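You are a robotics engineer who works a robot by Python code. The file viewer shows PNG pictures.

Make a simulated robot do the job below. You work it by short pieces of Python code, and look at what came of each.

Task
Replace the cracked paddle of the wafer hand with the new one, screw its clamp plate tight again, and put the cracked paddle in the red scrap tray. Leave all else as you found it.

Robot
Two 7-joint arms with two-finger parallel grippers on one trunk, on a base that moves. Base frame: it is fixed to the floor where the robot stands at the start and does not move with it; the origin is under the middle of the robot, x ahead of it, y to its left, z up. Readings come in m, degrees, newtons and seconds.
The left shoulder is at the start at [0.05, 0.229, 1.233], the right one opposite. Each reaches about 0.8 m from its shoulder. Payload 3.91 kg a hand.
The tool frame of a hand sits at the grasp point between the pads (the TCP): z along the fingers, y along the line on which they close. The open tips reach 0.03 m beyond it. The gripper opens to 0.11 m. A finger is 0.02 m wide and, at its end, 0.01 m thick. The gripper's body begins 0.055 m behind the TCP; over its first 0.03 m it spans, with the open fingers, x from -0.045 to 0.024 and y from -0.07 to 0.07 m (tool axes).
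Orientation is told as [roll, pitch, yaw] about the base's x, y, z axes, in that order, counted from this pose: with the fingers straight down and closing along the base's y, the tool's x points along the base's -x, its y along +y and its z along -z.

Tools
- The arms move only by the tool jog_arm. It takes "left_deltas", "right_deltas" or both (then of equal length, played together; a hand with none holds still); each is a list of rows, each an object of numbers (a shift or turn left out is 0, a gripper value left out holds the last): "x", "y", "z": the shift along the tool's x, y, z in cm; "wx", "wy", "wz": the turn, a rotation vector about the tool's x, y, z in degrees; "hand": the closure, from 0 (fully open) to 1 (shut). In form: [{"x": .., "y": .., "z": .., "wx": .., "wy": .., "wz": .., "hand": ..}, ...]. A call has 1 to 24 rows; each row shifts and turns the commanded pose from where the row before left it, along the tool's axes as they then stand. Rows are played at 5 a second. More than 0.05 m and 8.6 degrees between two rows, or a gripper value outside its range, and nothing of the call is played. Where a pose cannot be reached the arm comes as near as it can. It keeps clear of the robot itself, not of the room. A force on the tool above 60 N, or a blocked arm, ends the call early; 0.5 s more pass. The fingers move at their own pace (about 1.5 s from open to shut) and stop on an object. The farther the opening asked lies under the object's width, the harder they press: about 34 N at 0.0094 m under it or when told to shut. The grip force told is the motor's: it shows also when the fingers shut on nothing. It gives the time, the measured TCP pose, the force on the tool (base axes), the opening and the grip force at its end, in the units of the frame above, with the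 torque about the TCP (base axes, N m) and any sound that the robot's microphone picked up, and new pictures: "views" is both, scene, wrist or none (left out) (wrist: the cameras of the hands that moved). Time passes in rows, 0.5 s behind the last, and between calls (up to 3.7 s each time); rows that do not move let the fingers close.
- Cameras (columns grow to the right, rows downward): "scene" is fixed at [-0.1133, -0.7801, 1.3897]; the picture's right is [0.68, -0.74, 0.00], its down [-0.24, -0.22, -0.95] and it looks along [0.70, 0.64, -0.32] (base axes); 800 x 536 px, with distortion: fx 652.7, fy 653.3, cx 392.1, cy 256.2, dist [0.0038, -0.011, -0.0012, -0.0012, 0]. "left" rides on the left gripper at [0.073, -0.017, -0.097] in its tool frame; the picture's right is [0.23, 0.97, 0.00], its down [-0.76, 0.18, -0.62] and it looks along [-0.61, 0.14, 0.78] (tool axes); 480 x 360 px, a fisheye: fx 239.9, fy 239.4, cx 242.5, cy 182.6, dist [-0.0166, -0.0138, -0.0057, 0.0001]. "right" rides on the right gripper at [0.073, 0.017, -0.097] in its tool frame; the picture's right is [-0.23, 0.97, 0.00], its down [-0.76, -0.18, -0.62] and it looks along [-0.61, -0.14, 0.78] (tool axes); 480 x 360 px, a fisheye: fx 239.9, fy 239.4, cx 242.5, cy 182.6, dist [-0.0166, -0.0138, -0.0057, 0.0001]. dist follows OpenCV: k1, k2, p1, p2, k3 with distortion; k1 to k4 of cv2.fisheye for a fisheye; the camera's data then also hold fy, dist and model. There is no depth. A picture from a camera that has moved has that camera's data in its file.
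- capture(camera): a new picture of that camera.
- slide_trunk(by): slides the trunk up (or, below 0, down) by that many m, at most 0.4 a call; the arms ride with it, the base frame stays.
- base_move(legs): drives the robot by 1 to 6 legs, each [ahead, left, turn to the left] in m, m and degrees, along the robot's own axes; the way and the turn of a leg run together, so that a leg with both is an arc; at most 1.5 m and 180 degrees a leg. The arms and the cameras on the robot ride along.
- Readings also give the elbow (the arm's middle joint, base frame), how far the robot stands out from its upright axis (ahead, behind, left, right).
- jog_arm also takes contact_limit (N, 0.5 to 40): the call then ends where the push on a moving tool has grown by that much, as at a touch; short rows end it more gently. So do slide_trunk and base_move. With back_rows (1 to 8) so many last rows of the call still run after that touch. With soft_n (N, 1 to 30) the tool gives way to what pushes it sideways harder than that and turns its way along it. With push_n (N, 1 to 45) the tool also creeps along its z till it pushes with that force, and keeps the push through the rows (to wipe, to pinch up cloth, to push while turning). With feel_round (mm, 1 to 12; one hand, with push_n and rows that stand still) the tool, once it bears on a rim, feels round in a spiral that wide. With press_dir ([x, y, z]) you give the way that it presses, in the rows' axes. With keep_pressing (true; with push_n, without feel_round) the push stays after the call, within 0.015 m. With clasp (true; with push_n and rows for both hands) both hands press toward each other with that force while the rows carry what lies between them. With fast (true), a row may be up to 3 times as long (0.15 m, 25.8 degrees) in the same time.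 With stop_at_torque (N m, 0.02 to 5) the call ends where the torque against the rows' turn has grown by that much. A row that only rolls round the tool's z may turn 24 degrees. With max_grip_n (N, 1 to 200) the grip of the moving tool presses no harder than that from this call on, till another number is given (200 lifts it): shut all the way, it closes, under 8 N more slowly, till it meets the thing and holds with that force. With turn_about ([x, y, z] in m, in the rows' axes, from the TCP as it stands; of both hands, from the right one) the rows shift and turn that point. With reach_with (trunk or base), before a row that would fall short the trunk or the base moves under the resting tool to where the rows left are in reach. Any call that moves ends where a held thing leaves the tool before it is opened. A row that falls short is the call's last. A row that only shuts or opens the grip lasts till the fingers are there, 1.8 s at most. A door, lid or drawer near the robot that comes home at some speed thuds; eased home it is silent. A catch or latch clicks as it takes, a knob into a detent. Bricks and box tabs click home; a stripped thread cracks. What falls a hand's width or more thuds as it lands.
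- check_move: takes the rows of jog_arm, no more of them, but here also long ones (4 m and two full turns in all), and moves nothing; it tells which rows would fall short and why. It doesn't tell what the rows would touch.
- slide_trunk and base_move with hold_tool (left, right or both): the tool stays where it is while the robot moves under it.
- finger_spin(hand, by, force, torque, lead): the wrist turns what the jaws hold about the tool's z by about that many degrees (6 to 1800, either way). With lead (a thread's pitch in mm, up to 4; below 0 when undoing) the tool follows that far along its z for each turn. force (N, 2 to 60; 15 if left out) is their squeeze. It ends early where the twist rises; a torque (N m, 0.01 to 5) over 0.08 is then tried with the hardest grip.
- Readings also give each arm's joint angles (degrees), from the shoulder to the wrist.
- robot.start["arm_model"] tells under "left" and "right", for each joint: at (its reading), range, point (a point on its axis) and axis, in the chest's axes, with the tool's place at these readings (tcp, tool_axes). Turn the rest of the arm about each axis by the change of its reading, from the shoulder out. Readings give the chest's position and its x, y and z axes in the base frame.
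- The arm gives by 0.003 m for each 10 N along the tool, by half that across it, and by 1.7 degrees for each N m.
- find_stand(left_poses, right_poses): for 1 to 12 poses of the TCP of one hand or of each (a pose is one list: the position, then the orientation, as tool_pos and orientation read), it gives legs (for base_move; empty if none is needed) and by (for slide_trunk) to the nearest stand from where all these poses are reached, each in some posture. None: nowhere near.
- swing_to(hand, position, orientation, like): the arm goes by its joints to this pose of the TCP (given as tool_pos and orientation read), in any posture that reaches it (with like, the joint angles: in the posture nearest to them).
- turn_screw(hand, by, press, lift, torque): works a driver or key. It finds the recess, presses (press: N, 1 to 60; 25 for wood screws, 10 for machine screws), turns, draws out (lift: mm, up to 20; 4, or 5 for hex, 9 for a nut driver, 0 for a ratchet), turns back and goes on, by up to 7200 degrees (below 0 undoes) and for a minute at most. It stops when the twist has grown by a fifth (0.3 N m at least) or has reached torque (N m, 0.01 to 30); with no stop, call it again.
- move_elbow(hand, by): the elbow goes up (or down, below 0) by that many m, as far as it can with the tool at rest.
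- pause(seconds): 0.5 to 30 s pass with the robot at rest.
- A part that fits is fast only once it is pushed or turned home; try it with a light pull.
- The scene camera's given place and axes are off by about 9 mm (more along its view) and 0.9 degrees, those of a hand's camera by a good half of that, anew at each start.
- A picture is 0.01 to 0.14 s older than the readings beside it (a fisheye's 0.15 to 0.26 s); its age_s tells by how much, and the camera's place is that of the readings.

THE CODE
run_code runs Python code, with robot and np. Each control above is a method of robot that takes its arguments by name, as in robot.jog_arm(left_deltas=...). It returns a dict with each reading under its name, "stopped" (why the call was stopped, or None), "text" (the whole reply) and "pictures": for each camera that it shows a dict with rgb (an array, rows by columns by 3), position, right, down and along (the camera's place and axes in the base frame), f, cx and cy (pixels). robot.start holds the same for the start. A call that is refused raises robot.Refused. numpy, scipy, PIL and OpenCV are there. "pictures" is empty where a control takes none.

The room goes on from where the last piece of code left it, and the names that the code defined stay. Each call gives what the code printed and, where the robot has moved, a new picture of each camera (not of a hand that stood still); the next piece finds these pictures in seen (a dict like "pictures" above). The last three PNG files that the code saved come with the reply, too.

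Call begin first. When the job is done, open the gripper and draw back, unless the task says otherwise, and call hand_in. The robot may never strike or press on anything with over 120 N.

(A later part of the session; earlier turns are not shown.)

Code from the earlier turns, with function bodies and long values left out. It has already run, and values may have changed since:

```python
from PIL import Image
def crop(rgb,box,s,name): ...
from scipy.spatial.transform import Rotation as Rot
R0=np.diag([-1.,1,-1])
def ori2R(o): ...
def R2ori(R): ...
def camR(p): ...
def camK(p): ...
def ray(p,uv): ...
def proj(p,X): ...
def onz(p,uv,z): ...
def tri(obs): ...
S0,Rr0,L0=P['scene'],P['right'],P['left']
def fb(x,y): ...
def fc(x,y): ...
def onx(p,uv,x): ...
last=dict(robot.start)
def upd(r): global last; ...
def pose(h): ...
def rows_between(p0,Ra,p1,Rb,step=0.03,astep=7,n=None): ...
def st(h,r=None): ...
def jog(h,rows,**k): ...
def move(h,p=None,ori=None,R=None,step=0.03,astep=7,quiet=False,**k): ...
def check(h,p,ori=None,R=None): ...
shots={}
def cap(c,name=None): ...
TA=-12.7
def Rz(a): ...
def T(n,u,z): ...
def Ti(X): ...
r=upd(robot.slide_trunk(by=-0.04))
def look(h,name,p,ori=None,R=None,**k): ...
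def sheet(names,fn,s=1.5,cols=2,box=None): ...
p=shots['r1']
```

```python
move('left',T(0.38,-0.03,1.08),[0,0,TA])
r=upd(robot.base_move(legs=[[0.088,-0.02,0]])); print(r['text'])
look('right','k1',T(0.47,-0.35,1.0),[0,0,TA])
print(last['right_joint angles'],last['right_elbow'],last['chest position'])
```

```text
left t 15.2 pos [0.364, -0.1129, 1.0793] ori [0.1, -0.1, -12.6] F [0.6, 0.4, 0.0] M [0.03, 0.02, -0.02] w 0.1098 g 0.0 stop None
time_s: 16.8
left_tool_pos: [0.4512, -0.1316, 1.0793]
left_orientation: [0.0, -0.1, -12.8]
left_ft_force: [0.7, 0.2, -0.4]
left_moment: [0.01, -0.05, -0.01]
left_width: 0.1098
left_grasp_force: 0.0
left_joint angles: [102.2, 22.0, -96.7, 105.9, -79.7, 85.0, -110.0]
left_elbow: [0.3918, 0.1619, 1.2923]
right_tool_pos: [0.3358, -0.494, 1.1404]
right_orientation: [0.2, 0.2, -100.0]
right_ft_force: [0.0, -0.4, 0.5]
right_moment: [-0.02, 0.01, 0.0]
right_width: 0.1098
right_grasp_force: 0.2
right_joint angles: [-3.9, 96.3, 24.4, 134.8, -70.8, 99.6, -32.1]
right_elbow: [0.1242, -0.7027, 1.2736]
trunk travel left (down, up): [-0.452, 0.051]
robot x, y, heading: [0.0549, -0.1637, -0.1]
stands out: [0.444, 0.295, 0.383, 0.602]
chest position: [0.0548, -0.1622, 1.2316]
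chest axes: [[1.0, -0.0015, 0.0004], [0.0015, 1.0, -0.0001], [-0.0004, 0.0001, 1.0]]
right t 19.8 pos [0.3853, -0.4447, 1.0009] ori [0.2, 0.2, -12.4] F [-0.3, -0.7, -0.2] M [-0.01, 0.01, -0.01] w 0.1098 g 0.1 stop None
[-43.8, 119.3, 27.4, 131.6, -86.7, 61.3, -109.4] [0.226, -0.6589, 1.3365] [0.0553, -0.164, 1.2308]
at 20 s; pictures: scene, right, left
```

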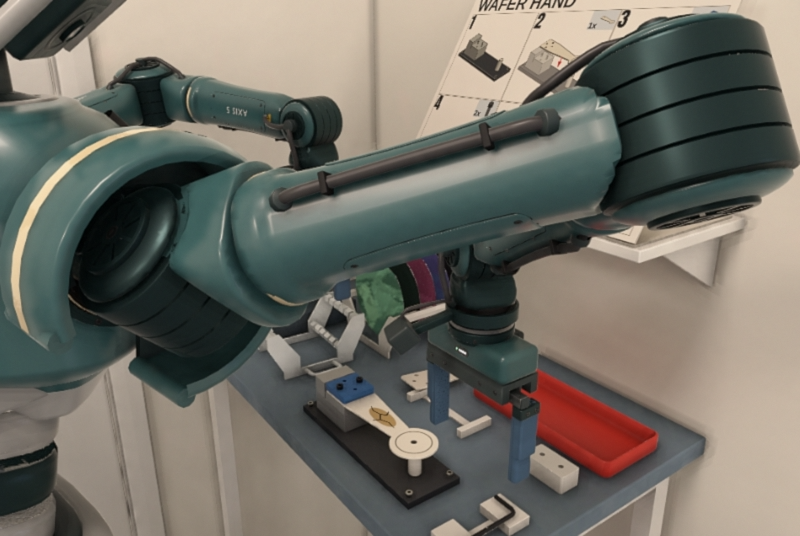

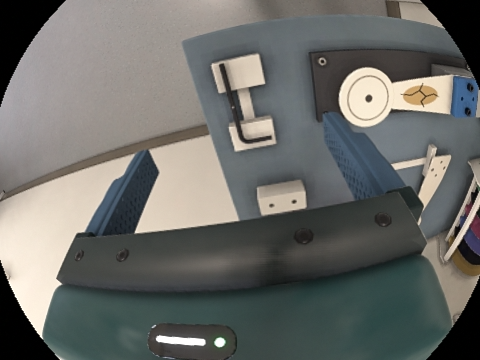

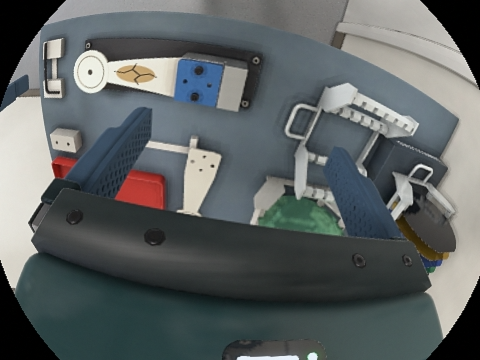

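```python
def TR(yaw=0,pitch=0,roll=0):
    # orientation in table frame
    return Rz(TA+yaw)@Rot.from_euler('xy',[roll,pitch],degrees=True).as_matrix()@R0
def info(h): print('   q',last[h+'_joint angles'],'elbow(T)',Ti(last[h+'_elbow']),'chest z',last['chest position'][2])
views=[('la',T(0.47,-0.10,1.0),TR(0)),('lb',T(0.52,-0.12,0.99),TR(0,-15)),('lc',T(0.48,-0.12,0.99),TR(-45)),('ld',T(0.47,-0.15,0.99),TR(-80)),
       ('le',T(0.48,-0.07,1.0),TR(40)),('lf',T(0.47,-0.08,0.99),TR(0,15)),('lg',T(0.49,-0.14,0.99),TR(0,0,-20))]
for n,p,R in views:
    c=check('left',p,R=R)
    if 'every row is in reach' not in c: print(n,c); continue
    look('left',n,p,R=R); info('left')
    if Ti(last['left_elbow'])[1]>0.30: print('elbow near wall'); break
sheet([n for n,_,_ in views if n in shots],'a.png',1.1,3)
```

```text
left t 21.5 pos [0.4369, -0.2017, 1.0005] ori [0.1, -0.1, -12.7] F [0.1, 0.4, 0.6] M [0.03, -0.01, 0.02] w 0.1098 g 0.1 stop None
   q [94.1, 9.0, -101.6, 99.4, -87.8, 78.6, -102.9] elbow(T) [0.3843 0.1824 1.2493] chest z 1.2308
left t 23.0 pos [0.4801, -0.2296, 0.9885] ori [-0.1, -14.8, -12.8] F [0.2, 0.2, -0.4] M [-0.02, -0.02, 0.0] w 0.1098 g 0.1 stop None
   q [94.4, 4.7, -105.0, 96.1, -102.3, 72.2, -98.0] elbow(T) [0.3915 0.1615 1.2512] chest z 1.2308
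left t 25.2 pos [0.4416, -0.2231, 0.9908] ori [0.0, -0.1, -57.8] F [0.3, -0.3, 0.1] M [-0.02, 0.01, -0.01] w 0.1098 g 0.0 stop None
   q [94.1, 4.4, -103.3, 94.2, -86.9, 76.8, -148.5] elbow(T) [0.3912 0.1597 1.2454] chest z 1.2302
ld left hand would fall short: row 10, 11, 12 (row 10: joint 7 at its end (1 is at the shoulder); short by 0.003 m and 3.0 degrees; another posture of the arm reaches the last pose; with reach_with the robot looks for a place from which the rows are in reach)
left t 28.7 pos [0.4535, -0.1745, 1.0003] ori [0.1, 0.1, 27.5] F [-0.8, 0.1, 0.3] M [-0.03, -0.02, -0.02] w 0.1098 g 0.1 stop None
   q [97.0, 12.7, -105.1, 99.5, -85.3, 75.8, -67.3] elbow(T) [0.3748 0.2    1.2625] chest z 1.2306
left t 30.9 pos [0.4399, -0.1794, 0.99] ori [0.1, 15.0, -12.5] F [0.4, -0.3, -0.1] M [-0.01, 0.0, -0.03] w 0.1098 g 0.0 stop None
   q [90.7, 9.3, -101.1, 89.0, -75.4, 85.3, -114.7] elbow(T) [0.3831 0.1841 1.2297] chest z 1.2306
left t 33.1 pos [0.4467, -0.2461, 0.9895] ori [-20.1, 0.0, -12.9] F [0.3, 0.6, -0.1] M [0.02, 0.0, 0.0] w 0.1098 g 0.0 stop None
   q [86.9, 12.4, -97.7, 96.1, -86.9, 63.1, -110.7] elbow(T) [0.3784 0.1989 1.21  ] chest z 1.2306
at 34 s; pictures: scene, left, a.png
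```

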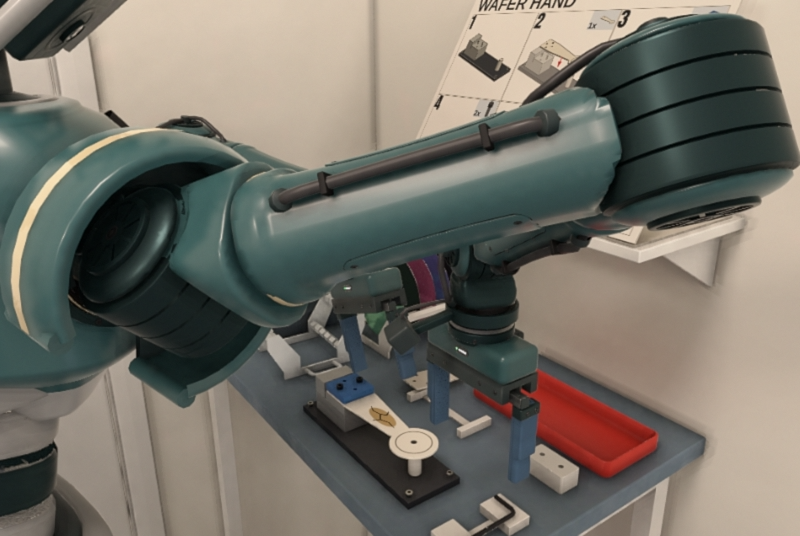

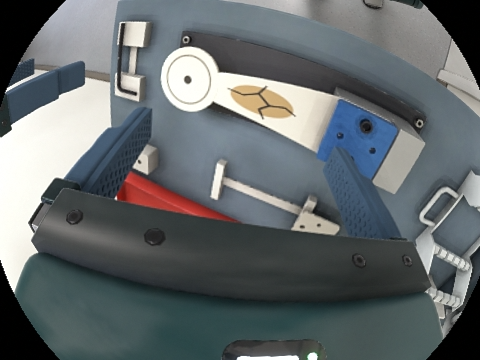

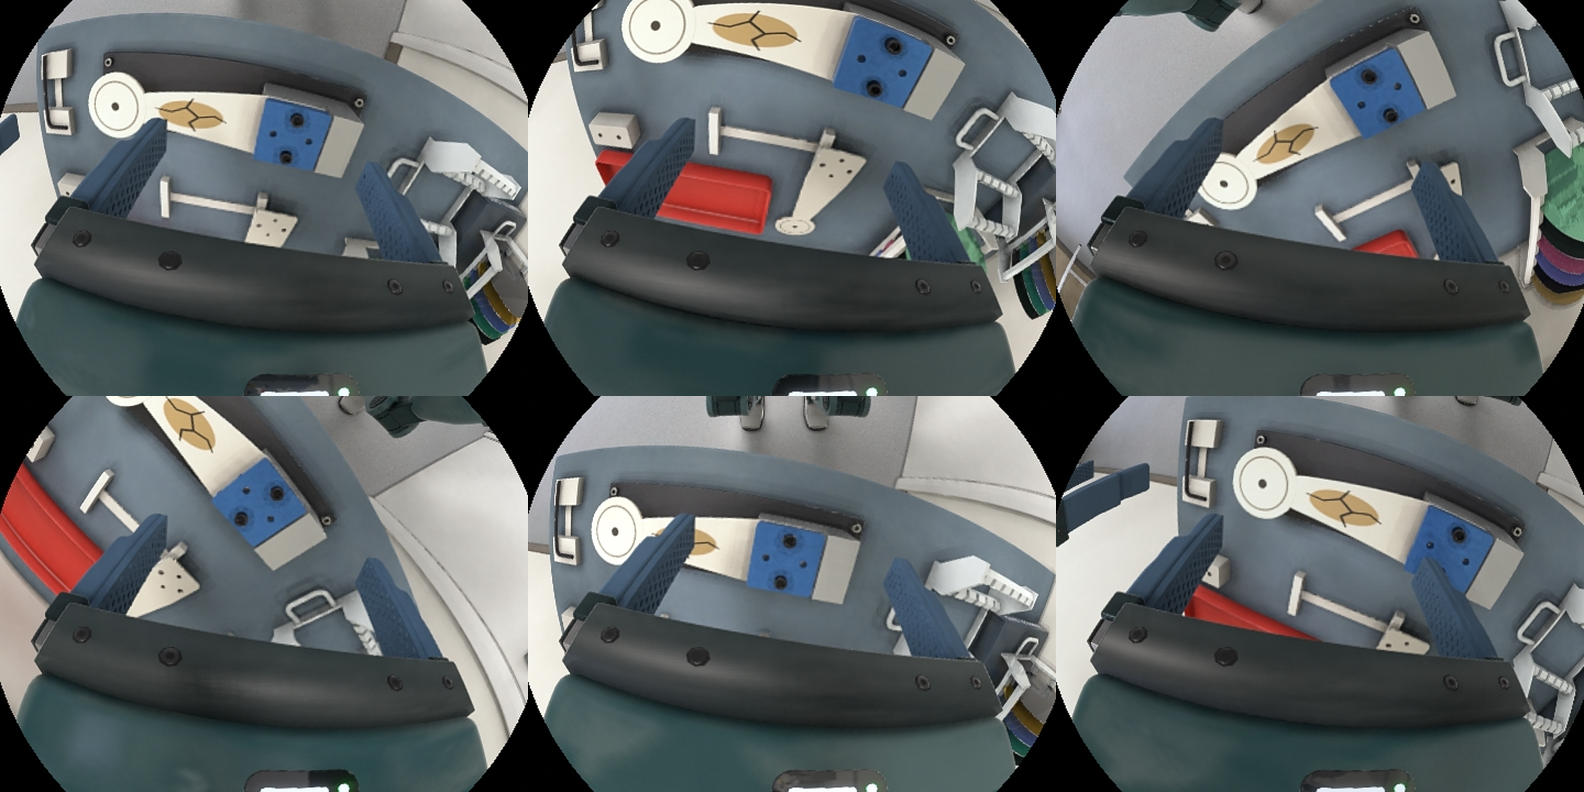

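```python
move('left',T(0.42,-0.06,1.06),R=TR(0)); info('left')
r=upd(robot.move_elbow(hand='left',by=-0.1)); info('left'); print(r['stopped'])
move('left',T(0.40,0.02,1.08),R=TR(0)); info('left')
```

```text
left t 35.2 pos [0.3987, -0.1492, 1.0585] ori [-0.3, -0.2, -12.6] F [0.1, -0.3, 0.9] M [0.01, -0.02, -0.03] w 0.1098 g 0.1 stop None
   q [102.5, 19.4, -98.6, 114.8, -81.2, 80.9, -98.6] elbow(T) [0.3564 0.229  1.2905] chest z 1.2288
   q [82.1, 18.9, -79.3, 114.6, -93.5, 100.3, -97.8] elbow(T) [0.3591 0.2299 1.1948] chest z 1.2318
None
left t 37.6 pos [0.3943, -0.068, 1.0807] ori [-0.2, -0.1, -12.8] F [0.7, -0.1, 0.6] M [0.02, 0.01, 0.02] w 0.1098 g 0.0 stop None
   q [86.3, 35.4, -78.2, 124.7, -87.0, 99.4, -103.4] elbow(T) [0.3109 0.3048 1.2222] chest z 1.2327
at 38 s; pictures: scene, left
```

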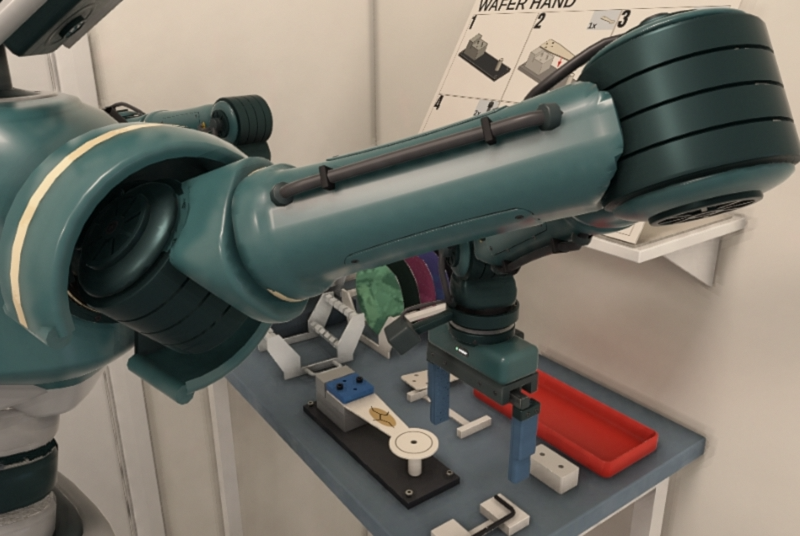

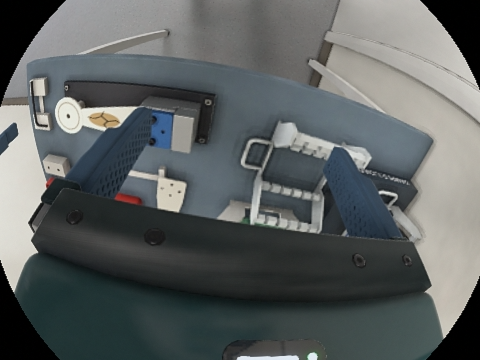

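```python
AM=robot.start['arm_model']
def fk(h,q,chest=None):
    m=AM[h]; R=np.eye(3); t=np.zeros(3); pts=[]
    for i in range(7):
        a=np.array(m['axis'][i]);a=a/np.linalg.norm(a); p=np.array(m['point'][i])
        pts.append(R@p+t)
        Ri=Rot.from_rotvec(a*np.radians(q[i]-m['at'][i])).as_matrix()
        t=R@(p-Ri@p)+t; R=R@Ri
    c=np.array(last['chest position']) if chest is None else chest; C=np.array(last['chest axes']).T
    return c+C@(R@np.array(m['tcp'])+t), C@R@np.array(m['tool_axes']).T, [c+C@x for x in pts]
for h in('left','right'):
    p,R,pts=fk(h,last[h+'_joint angles']); print(p,last[h+'_tool_pos'],R2ori(R),pts[3],last[h+'_elbow'])
move('left',T(0.52,0.0,1.13),R=TR(0,-45)); info('left')
r=upd(robot.move_elbow(hand='left',by=-0.15)); info('left'); print(r['stopped'])
```

```text
[ 0.3932 -0.0688  1.081 ] [0.3943, -0.068, 1.0807] [ -0.2169  -0.071  -12.7423] [0.3697 0.2273 1.2198] [0.3703, 0.229, 1.2222]
[ 0.384  -0.4452  1.0006] [0.3839, -0.4439, 1.0012] [  0.2487   0.102  -12.5325] [ 0.2292 -0.6597  1.3348] [0.2302, -0.6589, 1.337]
left t 39.5 pos [0.5065, -0.1133, 1.1327] ori [0.4, -45.1, -12.6] F [0.4, 0.2, -0.4] M [0.01, 0.02, 0.01] w 0.1098 g 0.0 stop None
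   q [89.9, 32.3, -83.0, 126.7, -130.5, 88.8, -99.6] elbow(T) [0.3217 0.2907 1.234 ] chest z 1.2327
   q [58.2, 19.7, -51.1, 126.5, -149.6, 109.7, -124.5] elbow(T) [0.3224 0.2298 1.0851] chest z 1.2314
None
at 41 s; pictures: scene, left
```

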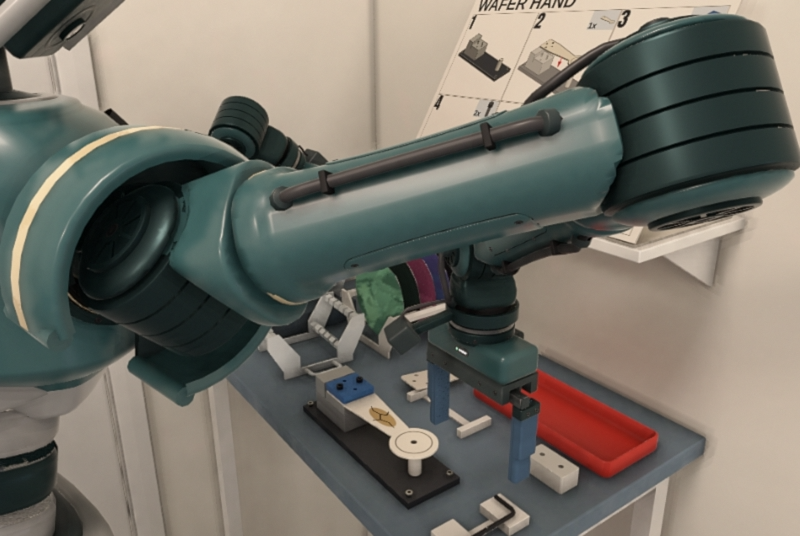

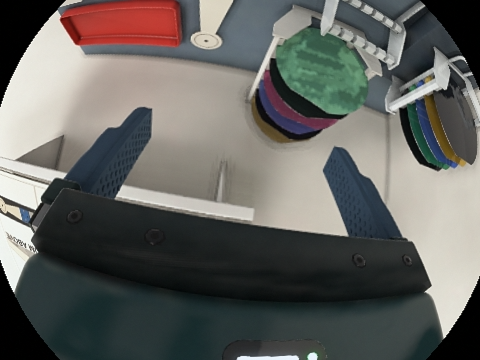

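```python
X,e=tri([(seen['left'],(254,209)),(S0,(399,189))]);print('shelf corner',X,Ti(X),e)
move('left',T(0.54,0.05,1.15),R=TR(0,-60)); info('left')
move('left',T(0.54,0.10,1.15),R=TR(5,-60)); info('left')
```

```text
shelf corner [ 0.6381 -0.1061  1.1489] [0.6458 0.0368 1.1489] [[1.0, 6.3], [0.9, 4.2]]
left t 42.0 pos [0.5376, -0.0716, 1.1526] ori [0.1, -60.0, -13.1] F [0.0, -0.1, 0.6] M [-0.01, -0.01, 0.0] w 0.1098 g 0.0 stop None
   q [58.8, 35.1, -53.8, 131.1, -155.2, 90.5, -123.2] elbow(T) [0.2771 0.2984 1.1065] chest z 1.2318
left t 43.3 pos [0.5496, -0.02, 1.1498] ori [0.2, -59.9, -7.9] F [-0.3, -0.4, -0.9] M [0.0, 0.0, 0.0] w 0.1098 g 0.1 stop None
   q [56.9, 42.7, -51.0, 131.4, -154.1, 88.1, -122.3] elbow(T) [0.2474 0.3243 1.1133] chest z 1.2319
at 43 s; pictures: scene, left
```

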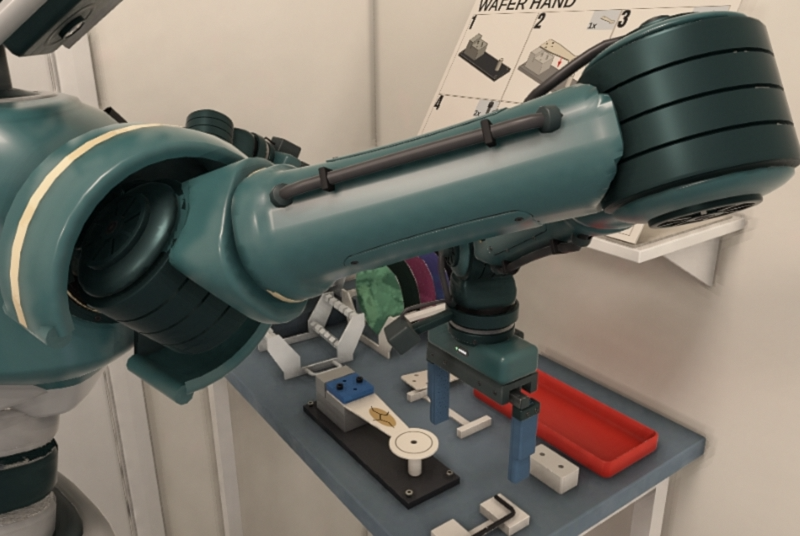

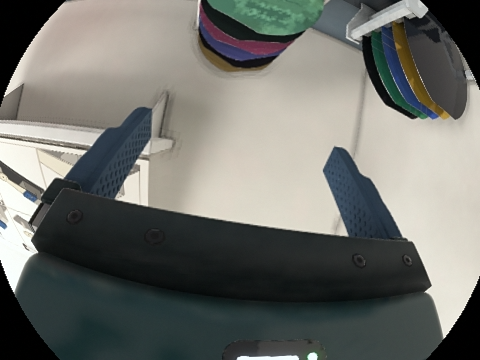

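```python
r=upd(robot.move_elbow(hand='left',by=-0.08)); info('left'); print(r['stopped'])
LP=pose('left'); LPq=last['left_joint angles']
views=[('ra',T(0.49,-0.34,0.96),TR(0)),('rb',T(0.52,-0.32,0.97),TR(0,-15)),('rc',T(0.50,-0.25,0.99),TR(30)),('rd',T(0.48,-0.12,0.99),TR(0)),
       ('re',T(0.52,-0.12,0.99),TR(0,-15)),('rf',T(0.48,-0.12,0.99),TR(-45)),('rg',T(0.47,-0.15,0.99),TR(-90)),('rh',T(0.47,-0.11,0.99),TR(0,15)),('ri',T(0.49,-0.10,0.99),TR(0,0,20)),('rj',T(0.49,-0.09,0.99),TR(50))]
for n,p,R in views:
    c=check('right',p,R=R)
    if 'every row is in reach' not in c: print(n,c); continue
    r=look('right',n,p,R=R); info('right')
    if r['stopped']: break
sheet([n for n,_,_ in views if n in shots],'a.png',1.0,4)
```

```text
q [41.4, 28.0, -32.1, 131.4, -162.8, 95.8, -141.0] elbow(T) [0.2525 0.2625 1.031 ] chest z 1.2322
None
right t 45.5 pos [0.4014, -0.441, 0.9588] ori [-0.1, 0.2, -12.7] F [0.7, -0.7, 0.0] M [0.02, 0.02, 0.0] w 0.1098 g 0.0 stop None
   q [-54.3, 125.1, 28.4, 126.1, -91.0, 53.9, -106.7] elbow(T) [ 0.3997 -0.5651  1.3268] chest z 1.2322
right t 47.2 pos [0.4381, -0.4255, 0.9704] ori [0.3, -15.4, -12.8] F [-0.5, 0.4, 0.7] M [0.0, 0.0, 0.0] w 0.1098 g 0.1 stop None
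   q [-54.6, 128.9, 29.8, 129.8, -111.5, 51.6, -87.5] elbow(T) [ 0.4118 -0.5543  1.3327] chest z 1.2322
right t 49.3 pos [0.4316, -0.3541, 0.9897] ori [0.0, 0.5, 17.2] F [-0.4, -0.3, 1.1] M [-0.02, 0.02, 0.0] w 0.1098 g 0.0 stop None
   q [-58.0, 141.8, 40.4, 121.1, -80.0, 54.4, -128.7] elbow(T) [ 0.4441 -0.4887  1.3545] chest z 1.2317
rd right hand would fall short: row 6, 7, 8, 9, 10, 11, 12 (row 6: joint 1, 2 at its end (1 is at the shoulder); short by 0.013 m and 2.0 degrees; another posture of the arm reaches the last pose; with reach_with the robot looks for a place from which the rows are in reach)
re right hand would fall short: row 6, 7, 8, 9, 10, 11, 12 (row 6: joint 1, 2 at its end (1 is at the shoulder); short by 0.011 m and 2.0 degrees; another posture of the arm reaches the last pose; with reach_with the robot looks for a place from which the rows are in reach)
rf right hand would fall short: row 6, 7, 8, 9, 10, 11, 12 (row 6: joint 1, 2 at its end (1 is at the shoulder); short by 0.013 m and 6.0 degrees; another posture of the arm reaches the last pose; with reach_with the robot looks for a place from which the rows are in reach)
rg right hand would fall short: row 7, 8, 9, 10, 11, 12 (row 7: joint 1, 2 at its end (1 is at the shoulder); short by 0.006 m and 5.0 degrees; another posture of the arm reaches the last pose; with reach_with the robot looks for a place from which the rows are in reach)
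rh right hand would fall short: row 5, 6, 7, 8, 9, 10, 11, 12 (row 5: joint 1, 2 at its end (1 is at the shoulder); short by 0.012 m and 3.0 degrees; another posture of the arm reaches the last pose; with reach_with the robot looks for a place from which the rows are in reach)
ri right hand would fall short: row 8, 9, 10, 11, 12 (row 8: joint 1, 2 at its end (1 is at the shoulder); short by 0.013 m and 3.0 degrees; another posture of the arm reaches the last pose; with reach_with the robot looks for a place from which the rows are in reach)
rj right hand would fall short: row 5, 6, 7, 8, 9, 10, 11, 12 (row 5: joint 1, 2 at its end (1 is at the shoulder); short by 0.015 m and 2.0 degrees; another posture of the arm reaches the last pose; with reach_with the robot looks for a place from which the rows are in reach)
at 50 s; pictures: scene, right, a.png
```

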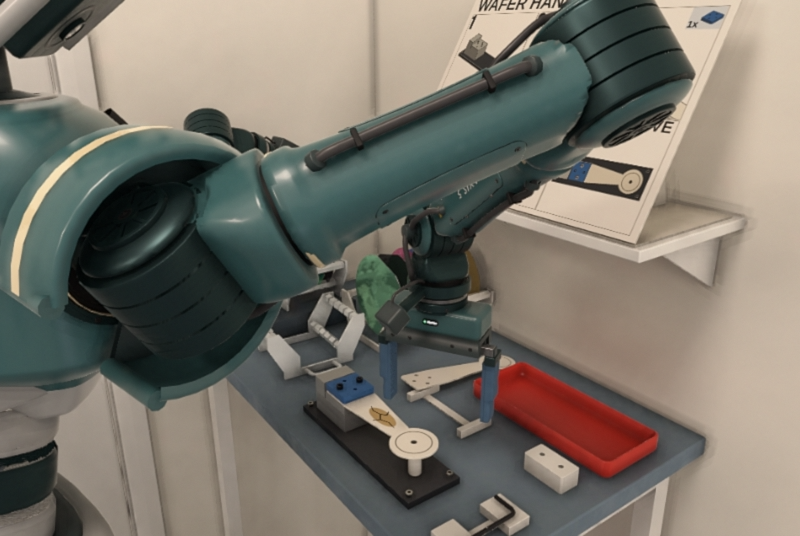

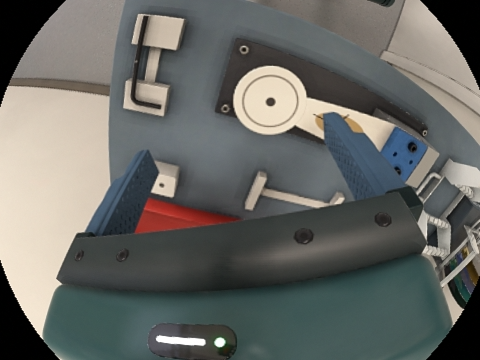

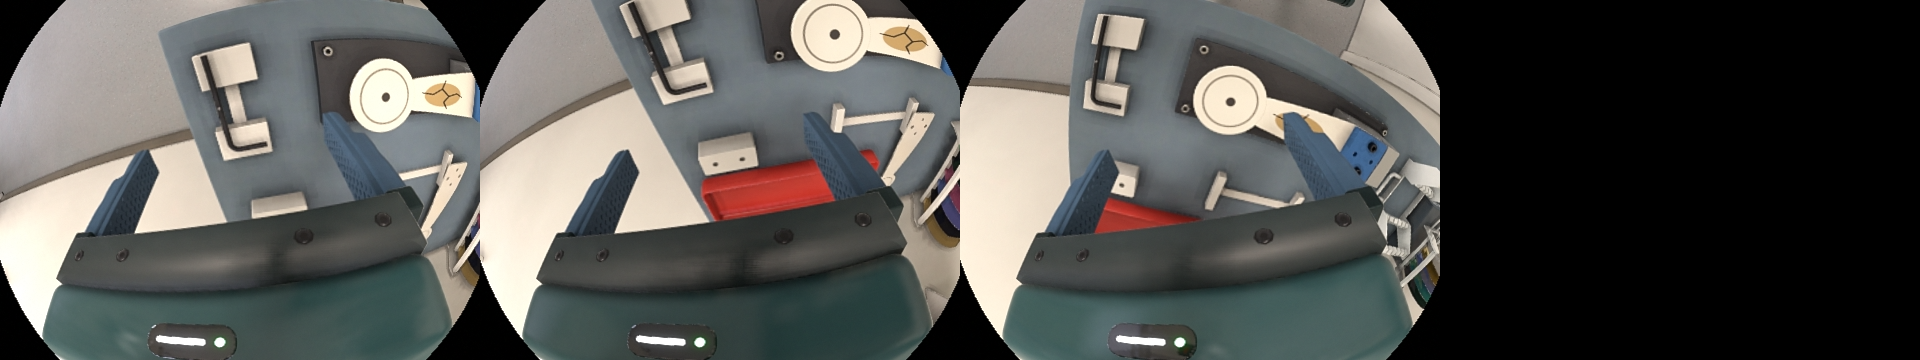

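```python
from scipy.optimize import least_squares
def ik(h,p,R,seed,w=0.002):
    rg=np.array(AM[h]['range']); seed=np.clip(np.array(seed,float),rg[:,0]+1,rg[:,1]-1)
    def f(q):
        pp,RR,_=fk(h,q)
        return np.r_[(pp-p)*100,Rot.from_matrix(RR@R.T).as_rotvec()*20,(q-seed)*w]
    s=least_squares(f,seed,bounds=(rg[:,0],rg[:,1]))
    return s.x,np.linalg.norm(f(s.x)[:6])
move('right',T(0.46,-0.33,1.08),R=TR(0));info('right')
move('right',[0.34,-0.51,1.13],R=TR(-20));info('right')
p,R=pose('right'); q0=np.array(last['right_joint angles'])
for seed in ([70,80,-60,135,-70,100,-100],[90,80,-80,135,-70,100,-100]):
    q,e=ik('right',p,R,seed);print(q,e,fk('right',q)[2][3])
    print([np.round(fk('right',q0+(q-q0)*t)[0]-p,3).tolist() for t in (.25,.5,.75)])
q,e=ik('right',T(0.48,-0.1,0.95),TR(0),[95,20,-100,105,-70,80,-100]);print(q,e)
```

```text
right t 51.2 pos [0.3786, -0.4229, 1.0796] ori [-0.1, -0.1, -12.7] F [-0.2, 0.8, 0.1] M [-0.02, 0.0, 0.03] w 0.1098 g 0.1 stop None
   q [-31.4, 121.6, 32.0, 133.8, -72.5, 69.5, -109.7] elbow(T) [ 0.3467 -0.5898  1.3701] chest z 1.2317
right t 52.5 pos [0.34, -0.5104, 1.1284] ori [0.4, 0.2, -32.6] F [0.5, 0.4, -0.2] M [0.0, -0.02, 0.02] w 0.1098 g 0.2 stop None
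   q [-3.1, 89.6, 24.1, 133.8, -75.3, 105.0, -101.8] elbow(T) [ 0.2755 -0.6581  1.2366] chest z 1.2299
[  75.2774   89.8601  -54.731   133.3375  -75.3017  104.4501 -102.0501] 0.00011235756909951793 [ 0.1229 -0.7035  1.2369]
[[-0.002, 0.0, 0.0], [-0.001, 0.0, 0.0], [-0.0, 0.0, 0.0]]
[  95.2669   89.8797  -74.7462  133.3361  -75.2868  104.3992 -102.064 ] 0.00012832942472889157 [ 0.1228 -0.7035  1.2371]
[[-0.001, 0.0, 0.0], [-0.001, 0.001, 0.0], [-0.0, 0.0, 0.0]]
[  92.1933   20.5112 -109.1123  105.2914  -92.9185   71.7611  -82.4699] 0.0006417612628720186
at 52 s; pictures: scene, right
```

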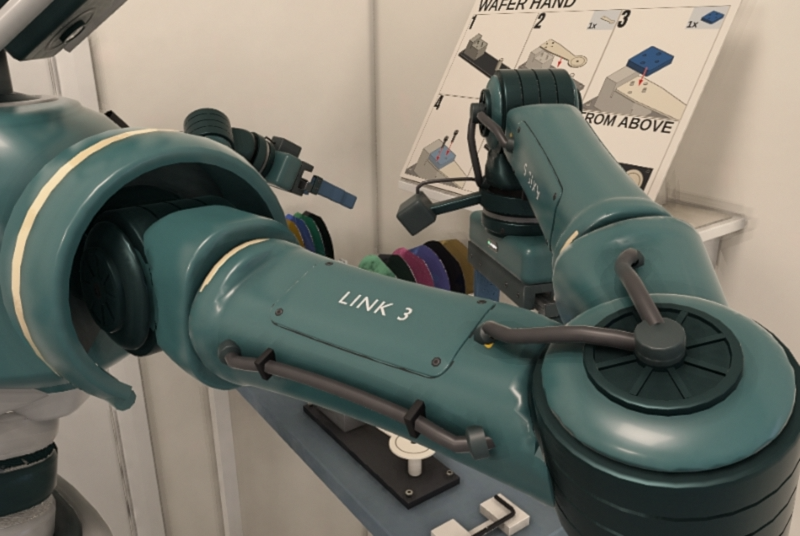

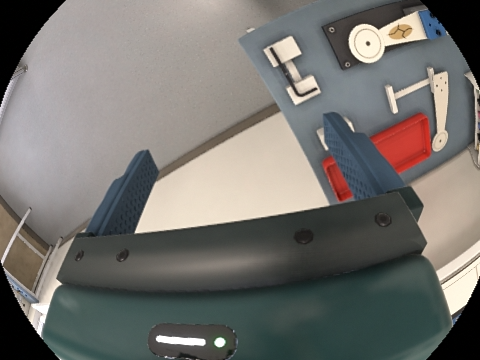

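```python
p1=np.array([0.38,-0.49,1.11]);R1=TR(-20)
q,e=ik('right',p1,R1,[95,80,-80,130,-75,100,-100]);print(q,e)
print([np.round(fk('right',q0+(q-q0)*t)[0],3).tolist() for t in (.25,.5,.75)])
r=upd(robot.swing_to(hand='right',position=p1.tolist(),orientation=R2ori(R1).tolist(),like=q.tolist()));st('right');info('right')
```

```text
[ 95.1453  81.1067 -80.3234 128.5751 -80.0369 100.9682 -98.8775] 5.318478420959809e-05
[[0.346, -0.507, 1.12], [0.357, -0.499, 1.113], [0.369, -0.491, 1.11]]
right t 56.5 pos [0.3803, -0.4901, 1.11] ori [0.1, 0.2, -32.8] F [-0.1, -0.5, -0.2] M [-0.01, 0.02, 0.01] w 0.1098 g 0.0 stop None
   q [-67.6, 99.1, 83.4, 128.1, -77.3, 99.9, -99.1] elbow(T) [ 0.3187 -0.6416  1.2438] chest z 1.2193
at 57 s; pictures: scene, right
```

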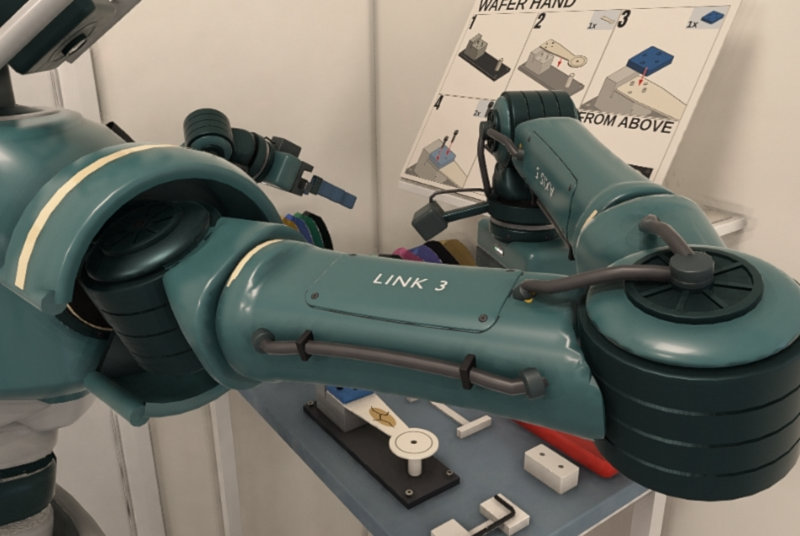

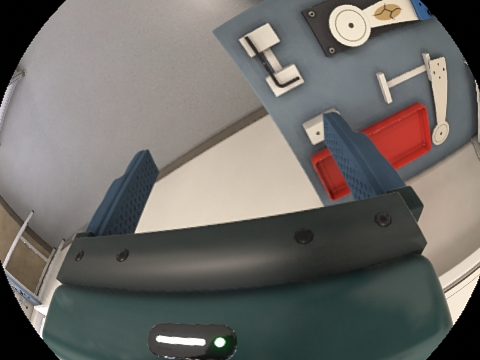

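```python
print(r['text'][:300])
move('right',[0.335,-0.51,1.12],R=TR(-20));info('right')
move('right',[0.33,-0.51,1.04],R=TR(-20));info('right')
r=upd(robot.move_elbow(hand='right',by=-0.12)); info('right'); print(r['stopped'])
```

```text
time_s: 56.5
left_tool_pos: [0.5499, -0.019, 1.1503]
left_orientation: [0.2, -60.0, -7.9]
left_ft_force: [-0.7, -0.7, -0.7]
left_moment: [0.02, 0.02, 0.0]
left_width: 0.1098
left_grasp_force: 0.0
left_joint angles: [43.5, 27.2, -31.6, 131.3, -161.7, 97.7, -141.3]
left_elbow: [0.3109, 0.1978, 1.0282]
right t 57.4 pos [0.3337, -0.5093, 1.1189] ori [0.1, -0.3, -32.9] F [-0.3, 0.8, -0.1] M [-0.01, 0.03, -0.04] w 0.1098 g 0.0 stop None
   q [-60.9, 88.8, 80.4, 135.3, -76.5, 103.9, -101.5] elbow(T) [ 0.2687 -0.6612  1.231 ] chest z 1.2283
right t 60.6 pos [0.3297, -0.5097, 1.0421] ori [-0.2, -0.2, -32.3] F [-1.0, 0.5, -0.2] M [-0.02, -0.01, -0.01] w 0.1098 g 0.0 stop None
   q [-59.0, 85.2, 61.7, 138.4, -89.8, 93.8, -103.5] elbow(T) [ 0.2515 -0.6673  1.2139] chest z 1.2244
   q [-3.2, 67.2, 15.8, 138.2, -97.2, 115.0, -105.0] elbow(T) [ 0.2638 -0.638   1.1074] chest z 1.2246
None
at 63 s; pictures: scene, right
```

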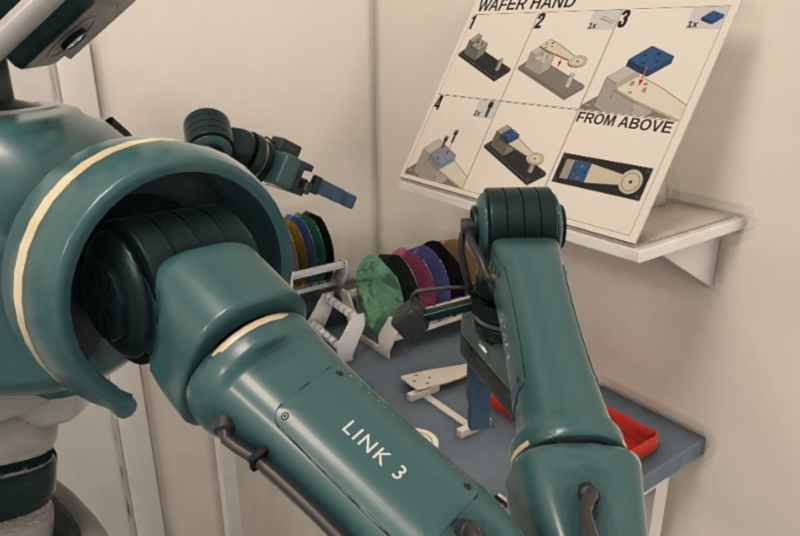

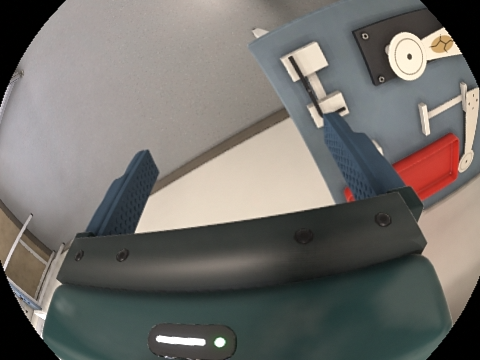

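```python
move('right',T(0.48,-0.33,1.0),R=TR(-10));info('right')
for n,p,R in views[3:]:
    c=check('right',p,R=R)
    if 'every row is in reach' not in c: print(n,c); continue
    r=look('right',n,p,R=R); info('right')
    if r['stopped']: break
sheet([n for n,_,_ in views if n in shots],'a.png',1.0,4)
```

```text
right t 63.9 pos [0.3963, -0.4267, 0.9983] ori [-0.3, 0.5, -22.7] F [-0.7, 0.8, 0.2] M [0.0, -0.01, 0.01] w 0.1098 g 0.1 stop None
   q [37.2, 59.5, -38.8, 129.2, -107.1, 107.1, -101.5] elbow(T) [ 0.3563 -0.5883  1.105 ] chest z 1.2327
right t 65.7 pos [0.4408, -0.2214, 0.9911] ori [0.2, -0.4, -12.9] F [0.8, 0.2, 0.0] M [0.02, 0.01, 0.01] w 0.1098 g 0.2 stop None
   q [68.7, 26.1, -76.0, 111.2, -107.0, 100.2, -86.1] elbow(T) [ 0.4766 -0.4151  1.1343] chest z 1.2334
right t 67.3 pos [0.4798, -0.232, 0.9889] ori [-0.3, -14.6, -12.2] F [0.1, 0.6, 0.4] M [0.0, 0.0, 0.01] w 0.1098 g 0.0 stop None
   q [71.2, 26.6, -80.7, 111.6, -120.1, 97.9, -86.9] elbow(T) [ 0.4796 -0.4175  1.1437] chest z 1.2334
right t 69.7 pos [0.4426, -0.2234, 0.9899] ori [-0.1, 0.1, -58.4] F [0.0, 0.5, 0.3] M [0.01, 0.01, 0.0] w 0.1098 g 0.0 stop None
   q [69.7, 26.2, -77.6, 110.2, -106.2, 98.9, -41.2] elbow(T) [ 0.4779 -0.4172  1.1403] chest z 1.2335
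right t 71.9 pos [0.4248, -0.25, 0.9887] ori [0.4, 0.1, -102.7] F [0.2, 0.5, -0.2] M [0.0, 0.0, 0.0] w 0.1098 g 0.2 stop None
   q [68.2, 31.8, -76.7, 116.6, -106.2, 99.3, 3.8] elbow(T) [ 0.4726 -0.4477  1.1367] chest z 1.2336
right t 75.4 pos [0.4344, -0.2097, 0.9912] ori [-0.1, 15.3, -12.5] F [-0.2, 0.5, 0.6] M [-0.01, 0.01, -0.03] w 0.1098 g 0.0 stop None
   q [71.0, 24.1, -77.9, 100.7, -91.0, 97.8, -91.7] elbow(T) [ 0.4841 -0.4075  1.1405] chest z 1.2336
right t 77.2 pos [0.4564, -0.2062, 0.9894] ori [20.1, -0.1, -12.8] F [-0.7, 0.0, 0.1] M [-0.03, -0.01, -0.02] w 0.1098 g 0.0 stop None
   q [65.6, 34.6, -74.8, 114.3, -107.4, 78.7, -91.6] elbow(T) [ 0.4628 -0.4635  1.1288] chest z 1.2336
right t 79.6 pos [0.4601, -0.1955, 0.9892] ori [0.0, 0.0, 37.5] F [-0.2, -0.4, -0.2] M [0.01, 0.01, 0.04] w 0.1098 g 0.1 stop None
   q [76.7, 21.4, -84.7, 103.4, -101.9, 93.3, -136.4] elbow(T) [ 0.4911 -0.3923  1.1693] chest z 1.2336
at 80 s; pictures: scene, right, a.png
```

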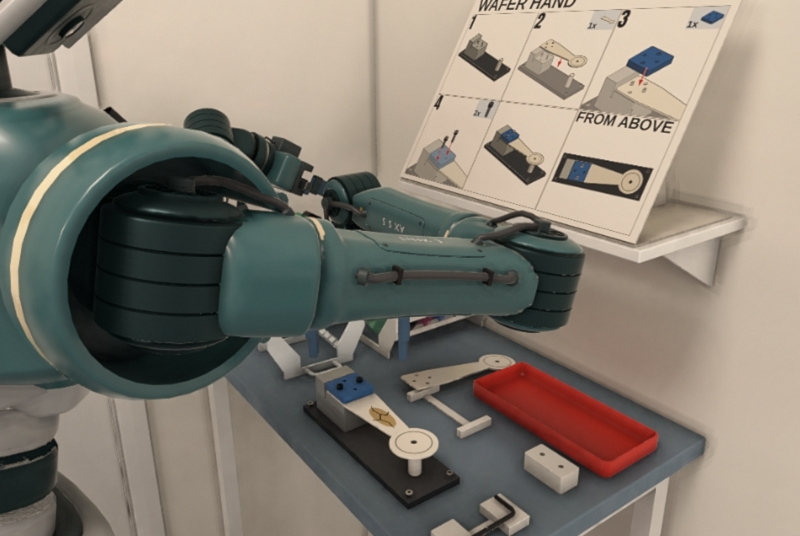

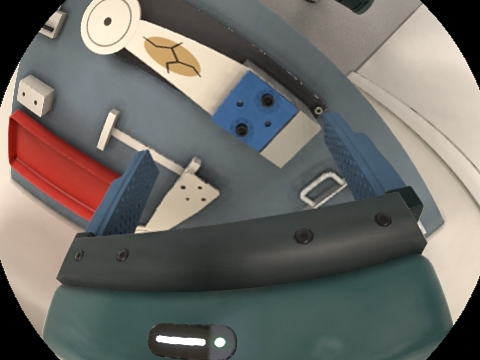

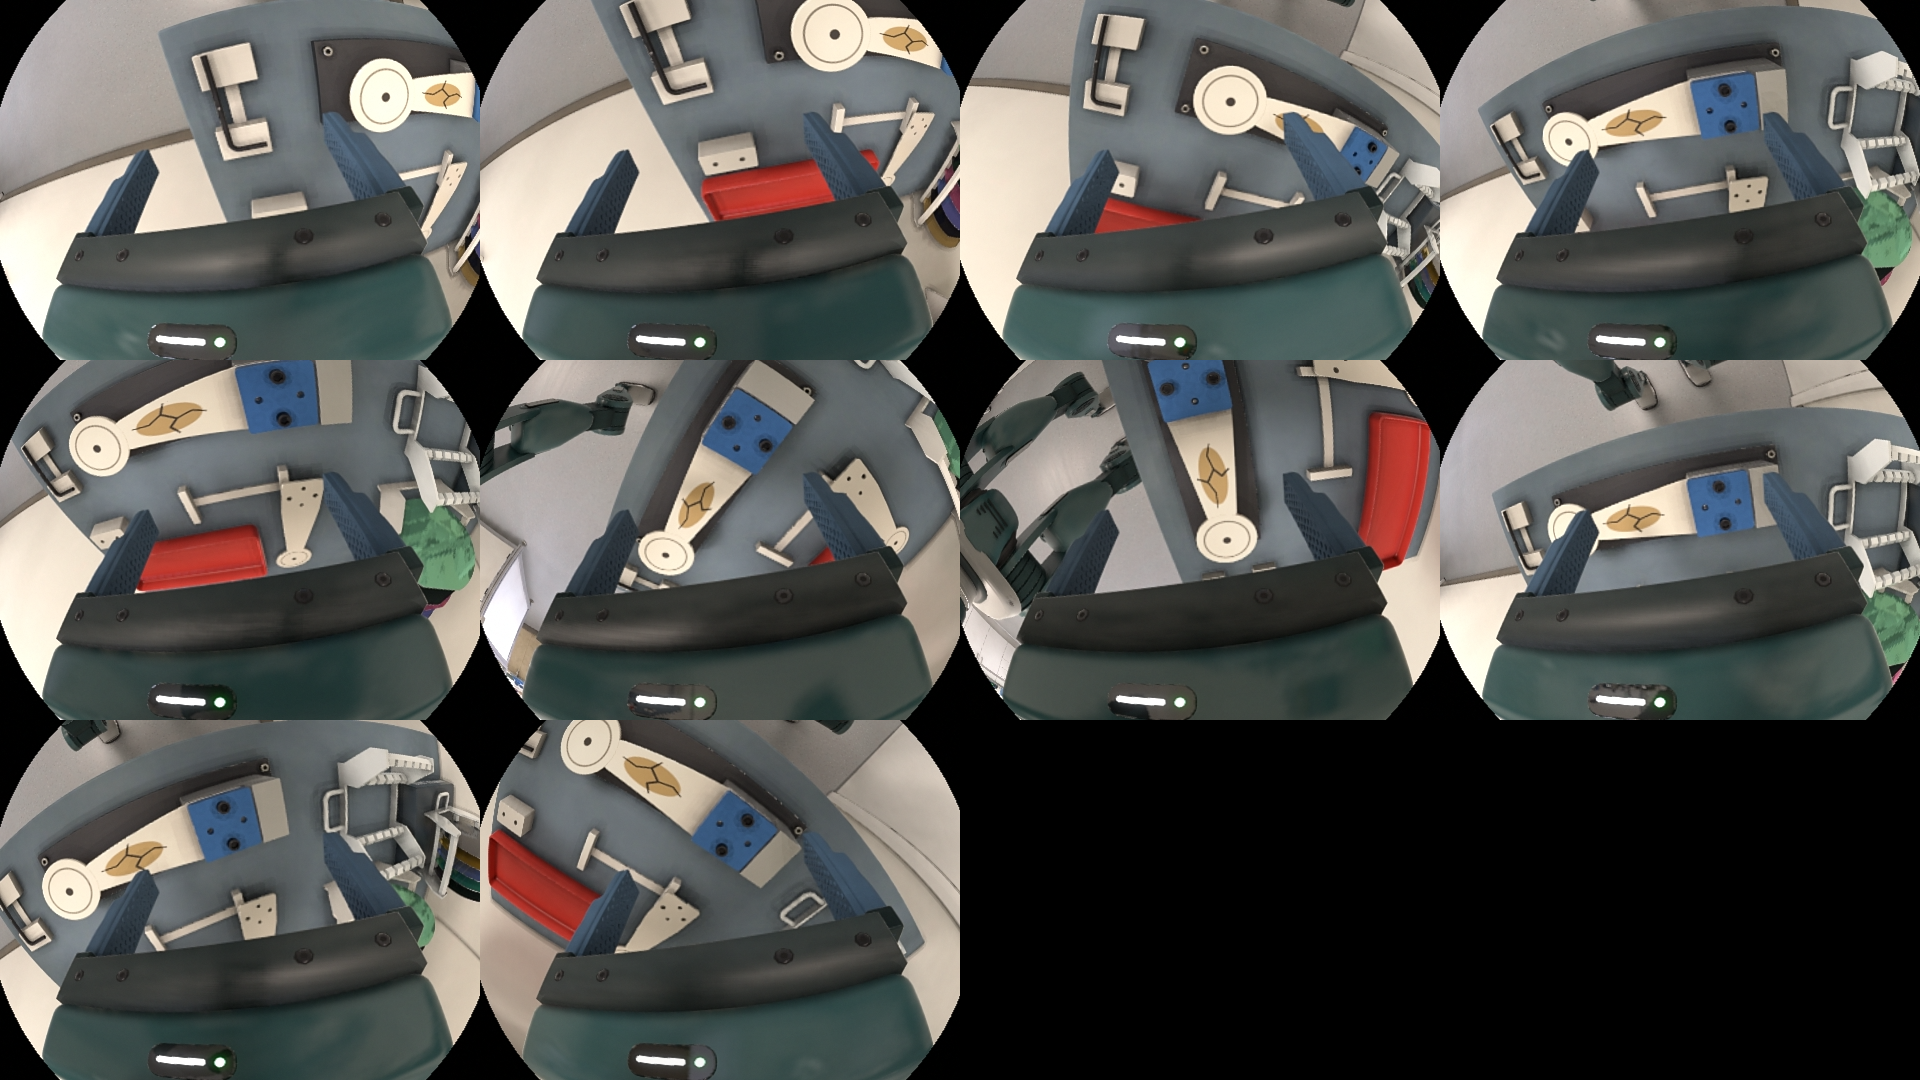

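```python
from scipy import ndimage as ndi
def blob(rgb,uv,rs=4,sig=1.2):
    g=rgb.astype(float).mean(2); g=np.log(g+15)
    x,y=int(round(uv[0])),int(round(uv[1]))
    if x<6 or y<6 or x>g.shape[1]-7 or y>g.shape[0]-7: return None,0
    L=ndi.gaussian_laplace(g,sig)*sig**2
    y0,x0=max(y-rs,1),max(x-rs,1)
    w=L[y0:min(y+rs+1,g.shape[0]-1),x0:min(x+rs+1,g.shape[1]-1)]
    iy,ix=np.unravel_index(w.argmax(),w.shape); Y,X=y0+iy,x0+ix
    def sub(a,b,c): 
        d=a-2*b+c
        return 0 if d>=0 else np.clip(0.5*(a-c)/d,-1,1)
    return np.array([X+sub(L[Y,X-1],L[Y,X],L[Y,X+1]),Y+sub(L[Y-1,X],L[Y,X],L[Y+1,X])]),L[Y,X]
s=shots
init={
'D':[('rc',(270,101)),('re',(96,88)),('rj',(107,21)),('ra',(385,97))],
'P1':[('rd',(268,111)),('rj',(240,106)),('rg',(234,41))],
'P2':[('rd',(303,104)),('rj',(268,124)),('rf',(275,57))],
'S1':[('rd',(283,91)),('rj',(267,101)),('rg',(208,27))],
'S2':[('rd',(290,126)),('rj',(242,129)),('rg',(253,19))],
'B1':[('ra',(327,51)),('rc',(243,49)),('rd',(109,108))],
'B2':[('rb',(298,55)),('rc',(225,108))],
'B3':[('rd',(335,52)),('rj',(318,110)),('rh',(331,94))],
'H1':[('rb',(235,164)),('rj',(25,94))],
'H2':[('rb',(261,158)),('rj',(36,100))],
'ND':[('re',(294,198)),('rf',(418,178))],
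}
F={}
for k,o in init.items():
    F[k],e=tri([(s[n],uv) for n,uv in o]);print(k,Ti(F[k]),e)
crop(s['re']['rgb'],(260,90,350,220),8,'a.png')
crop(s['rj']['rgb'],(130,150,230,240),8,'b.png')
```

```text
D [ 0.4814 -0.2321  0.8996] [[0.9, -1.2], [0.2, 2.5], [1.9, -1.5], [-0.6, 1.2]]
P1 [ 0.4818 -0.0947  0.9082] [[5.2, 0.8], [4.2, -3.0], [5.1, 5.9]]
P2 [ 0.4808 -0.0677  0.906 ] [[1.8, -0.0], [3.2, -4.0], [3.4, 4.7]]
S1 [ 0.4667 -0.0798  0.9073] [[5.3, -0.1], [4.1, -1.6], [5.6, 6.2]]
S2 [ 0.4986 -0.0803  0.9071] [[3.1, 0.1], [3.9, -1.5], [4.8, 5.0]]
B1 [ 0.4494 -0.264   0.8592] [[-0.9, 0.2], [1.6, -1.8], [0.5, 1.7]]
B2 [ 0.5104 -0.2642  0.8666] [[-0.5, 1.6], [1.0, -1.1]]
B3 [ 0.4504 -0.0193  0.8564] [[-0.1, 0.9], [1.6, -2.4], [0.9, 2.0]]
H1 [ 0.6238 -0.3441  0.8679] [[-0.0, 0.3], [0.1, -0.2]]
H2 [ 0.6181 -0.3138  0.8718] [[-0.0, 0.3], [0.2, -0.2]]
ND [ 0.8185 -0.0723  0.8176] [[1.0, -1.9], [0.1, 2.3]]
at 80 s; pictures: a.png, b.png
```

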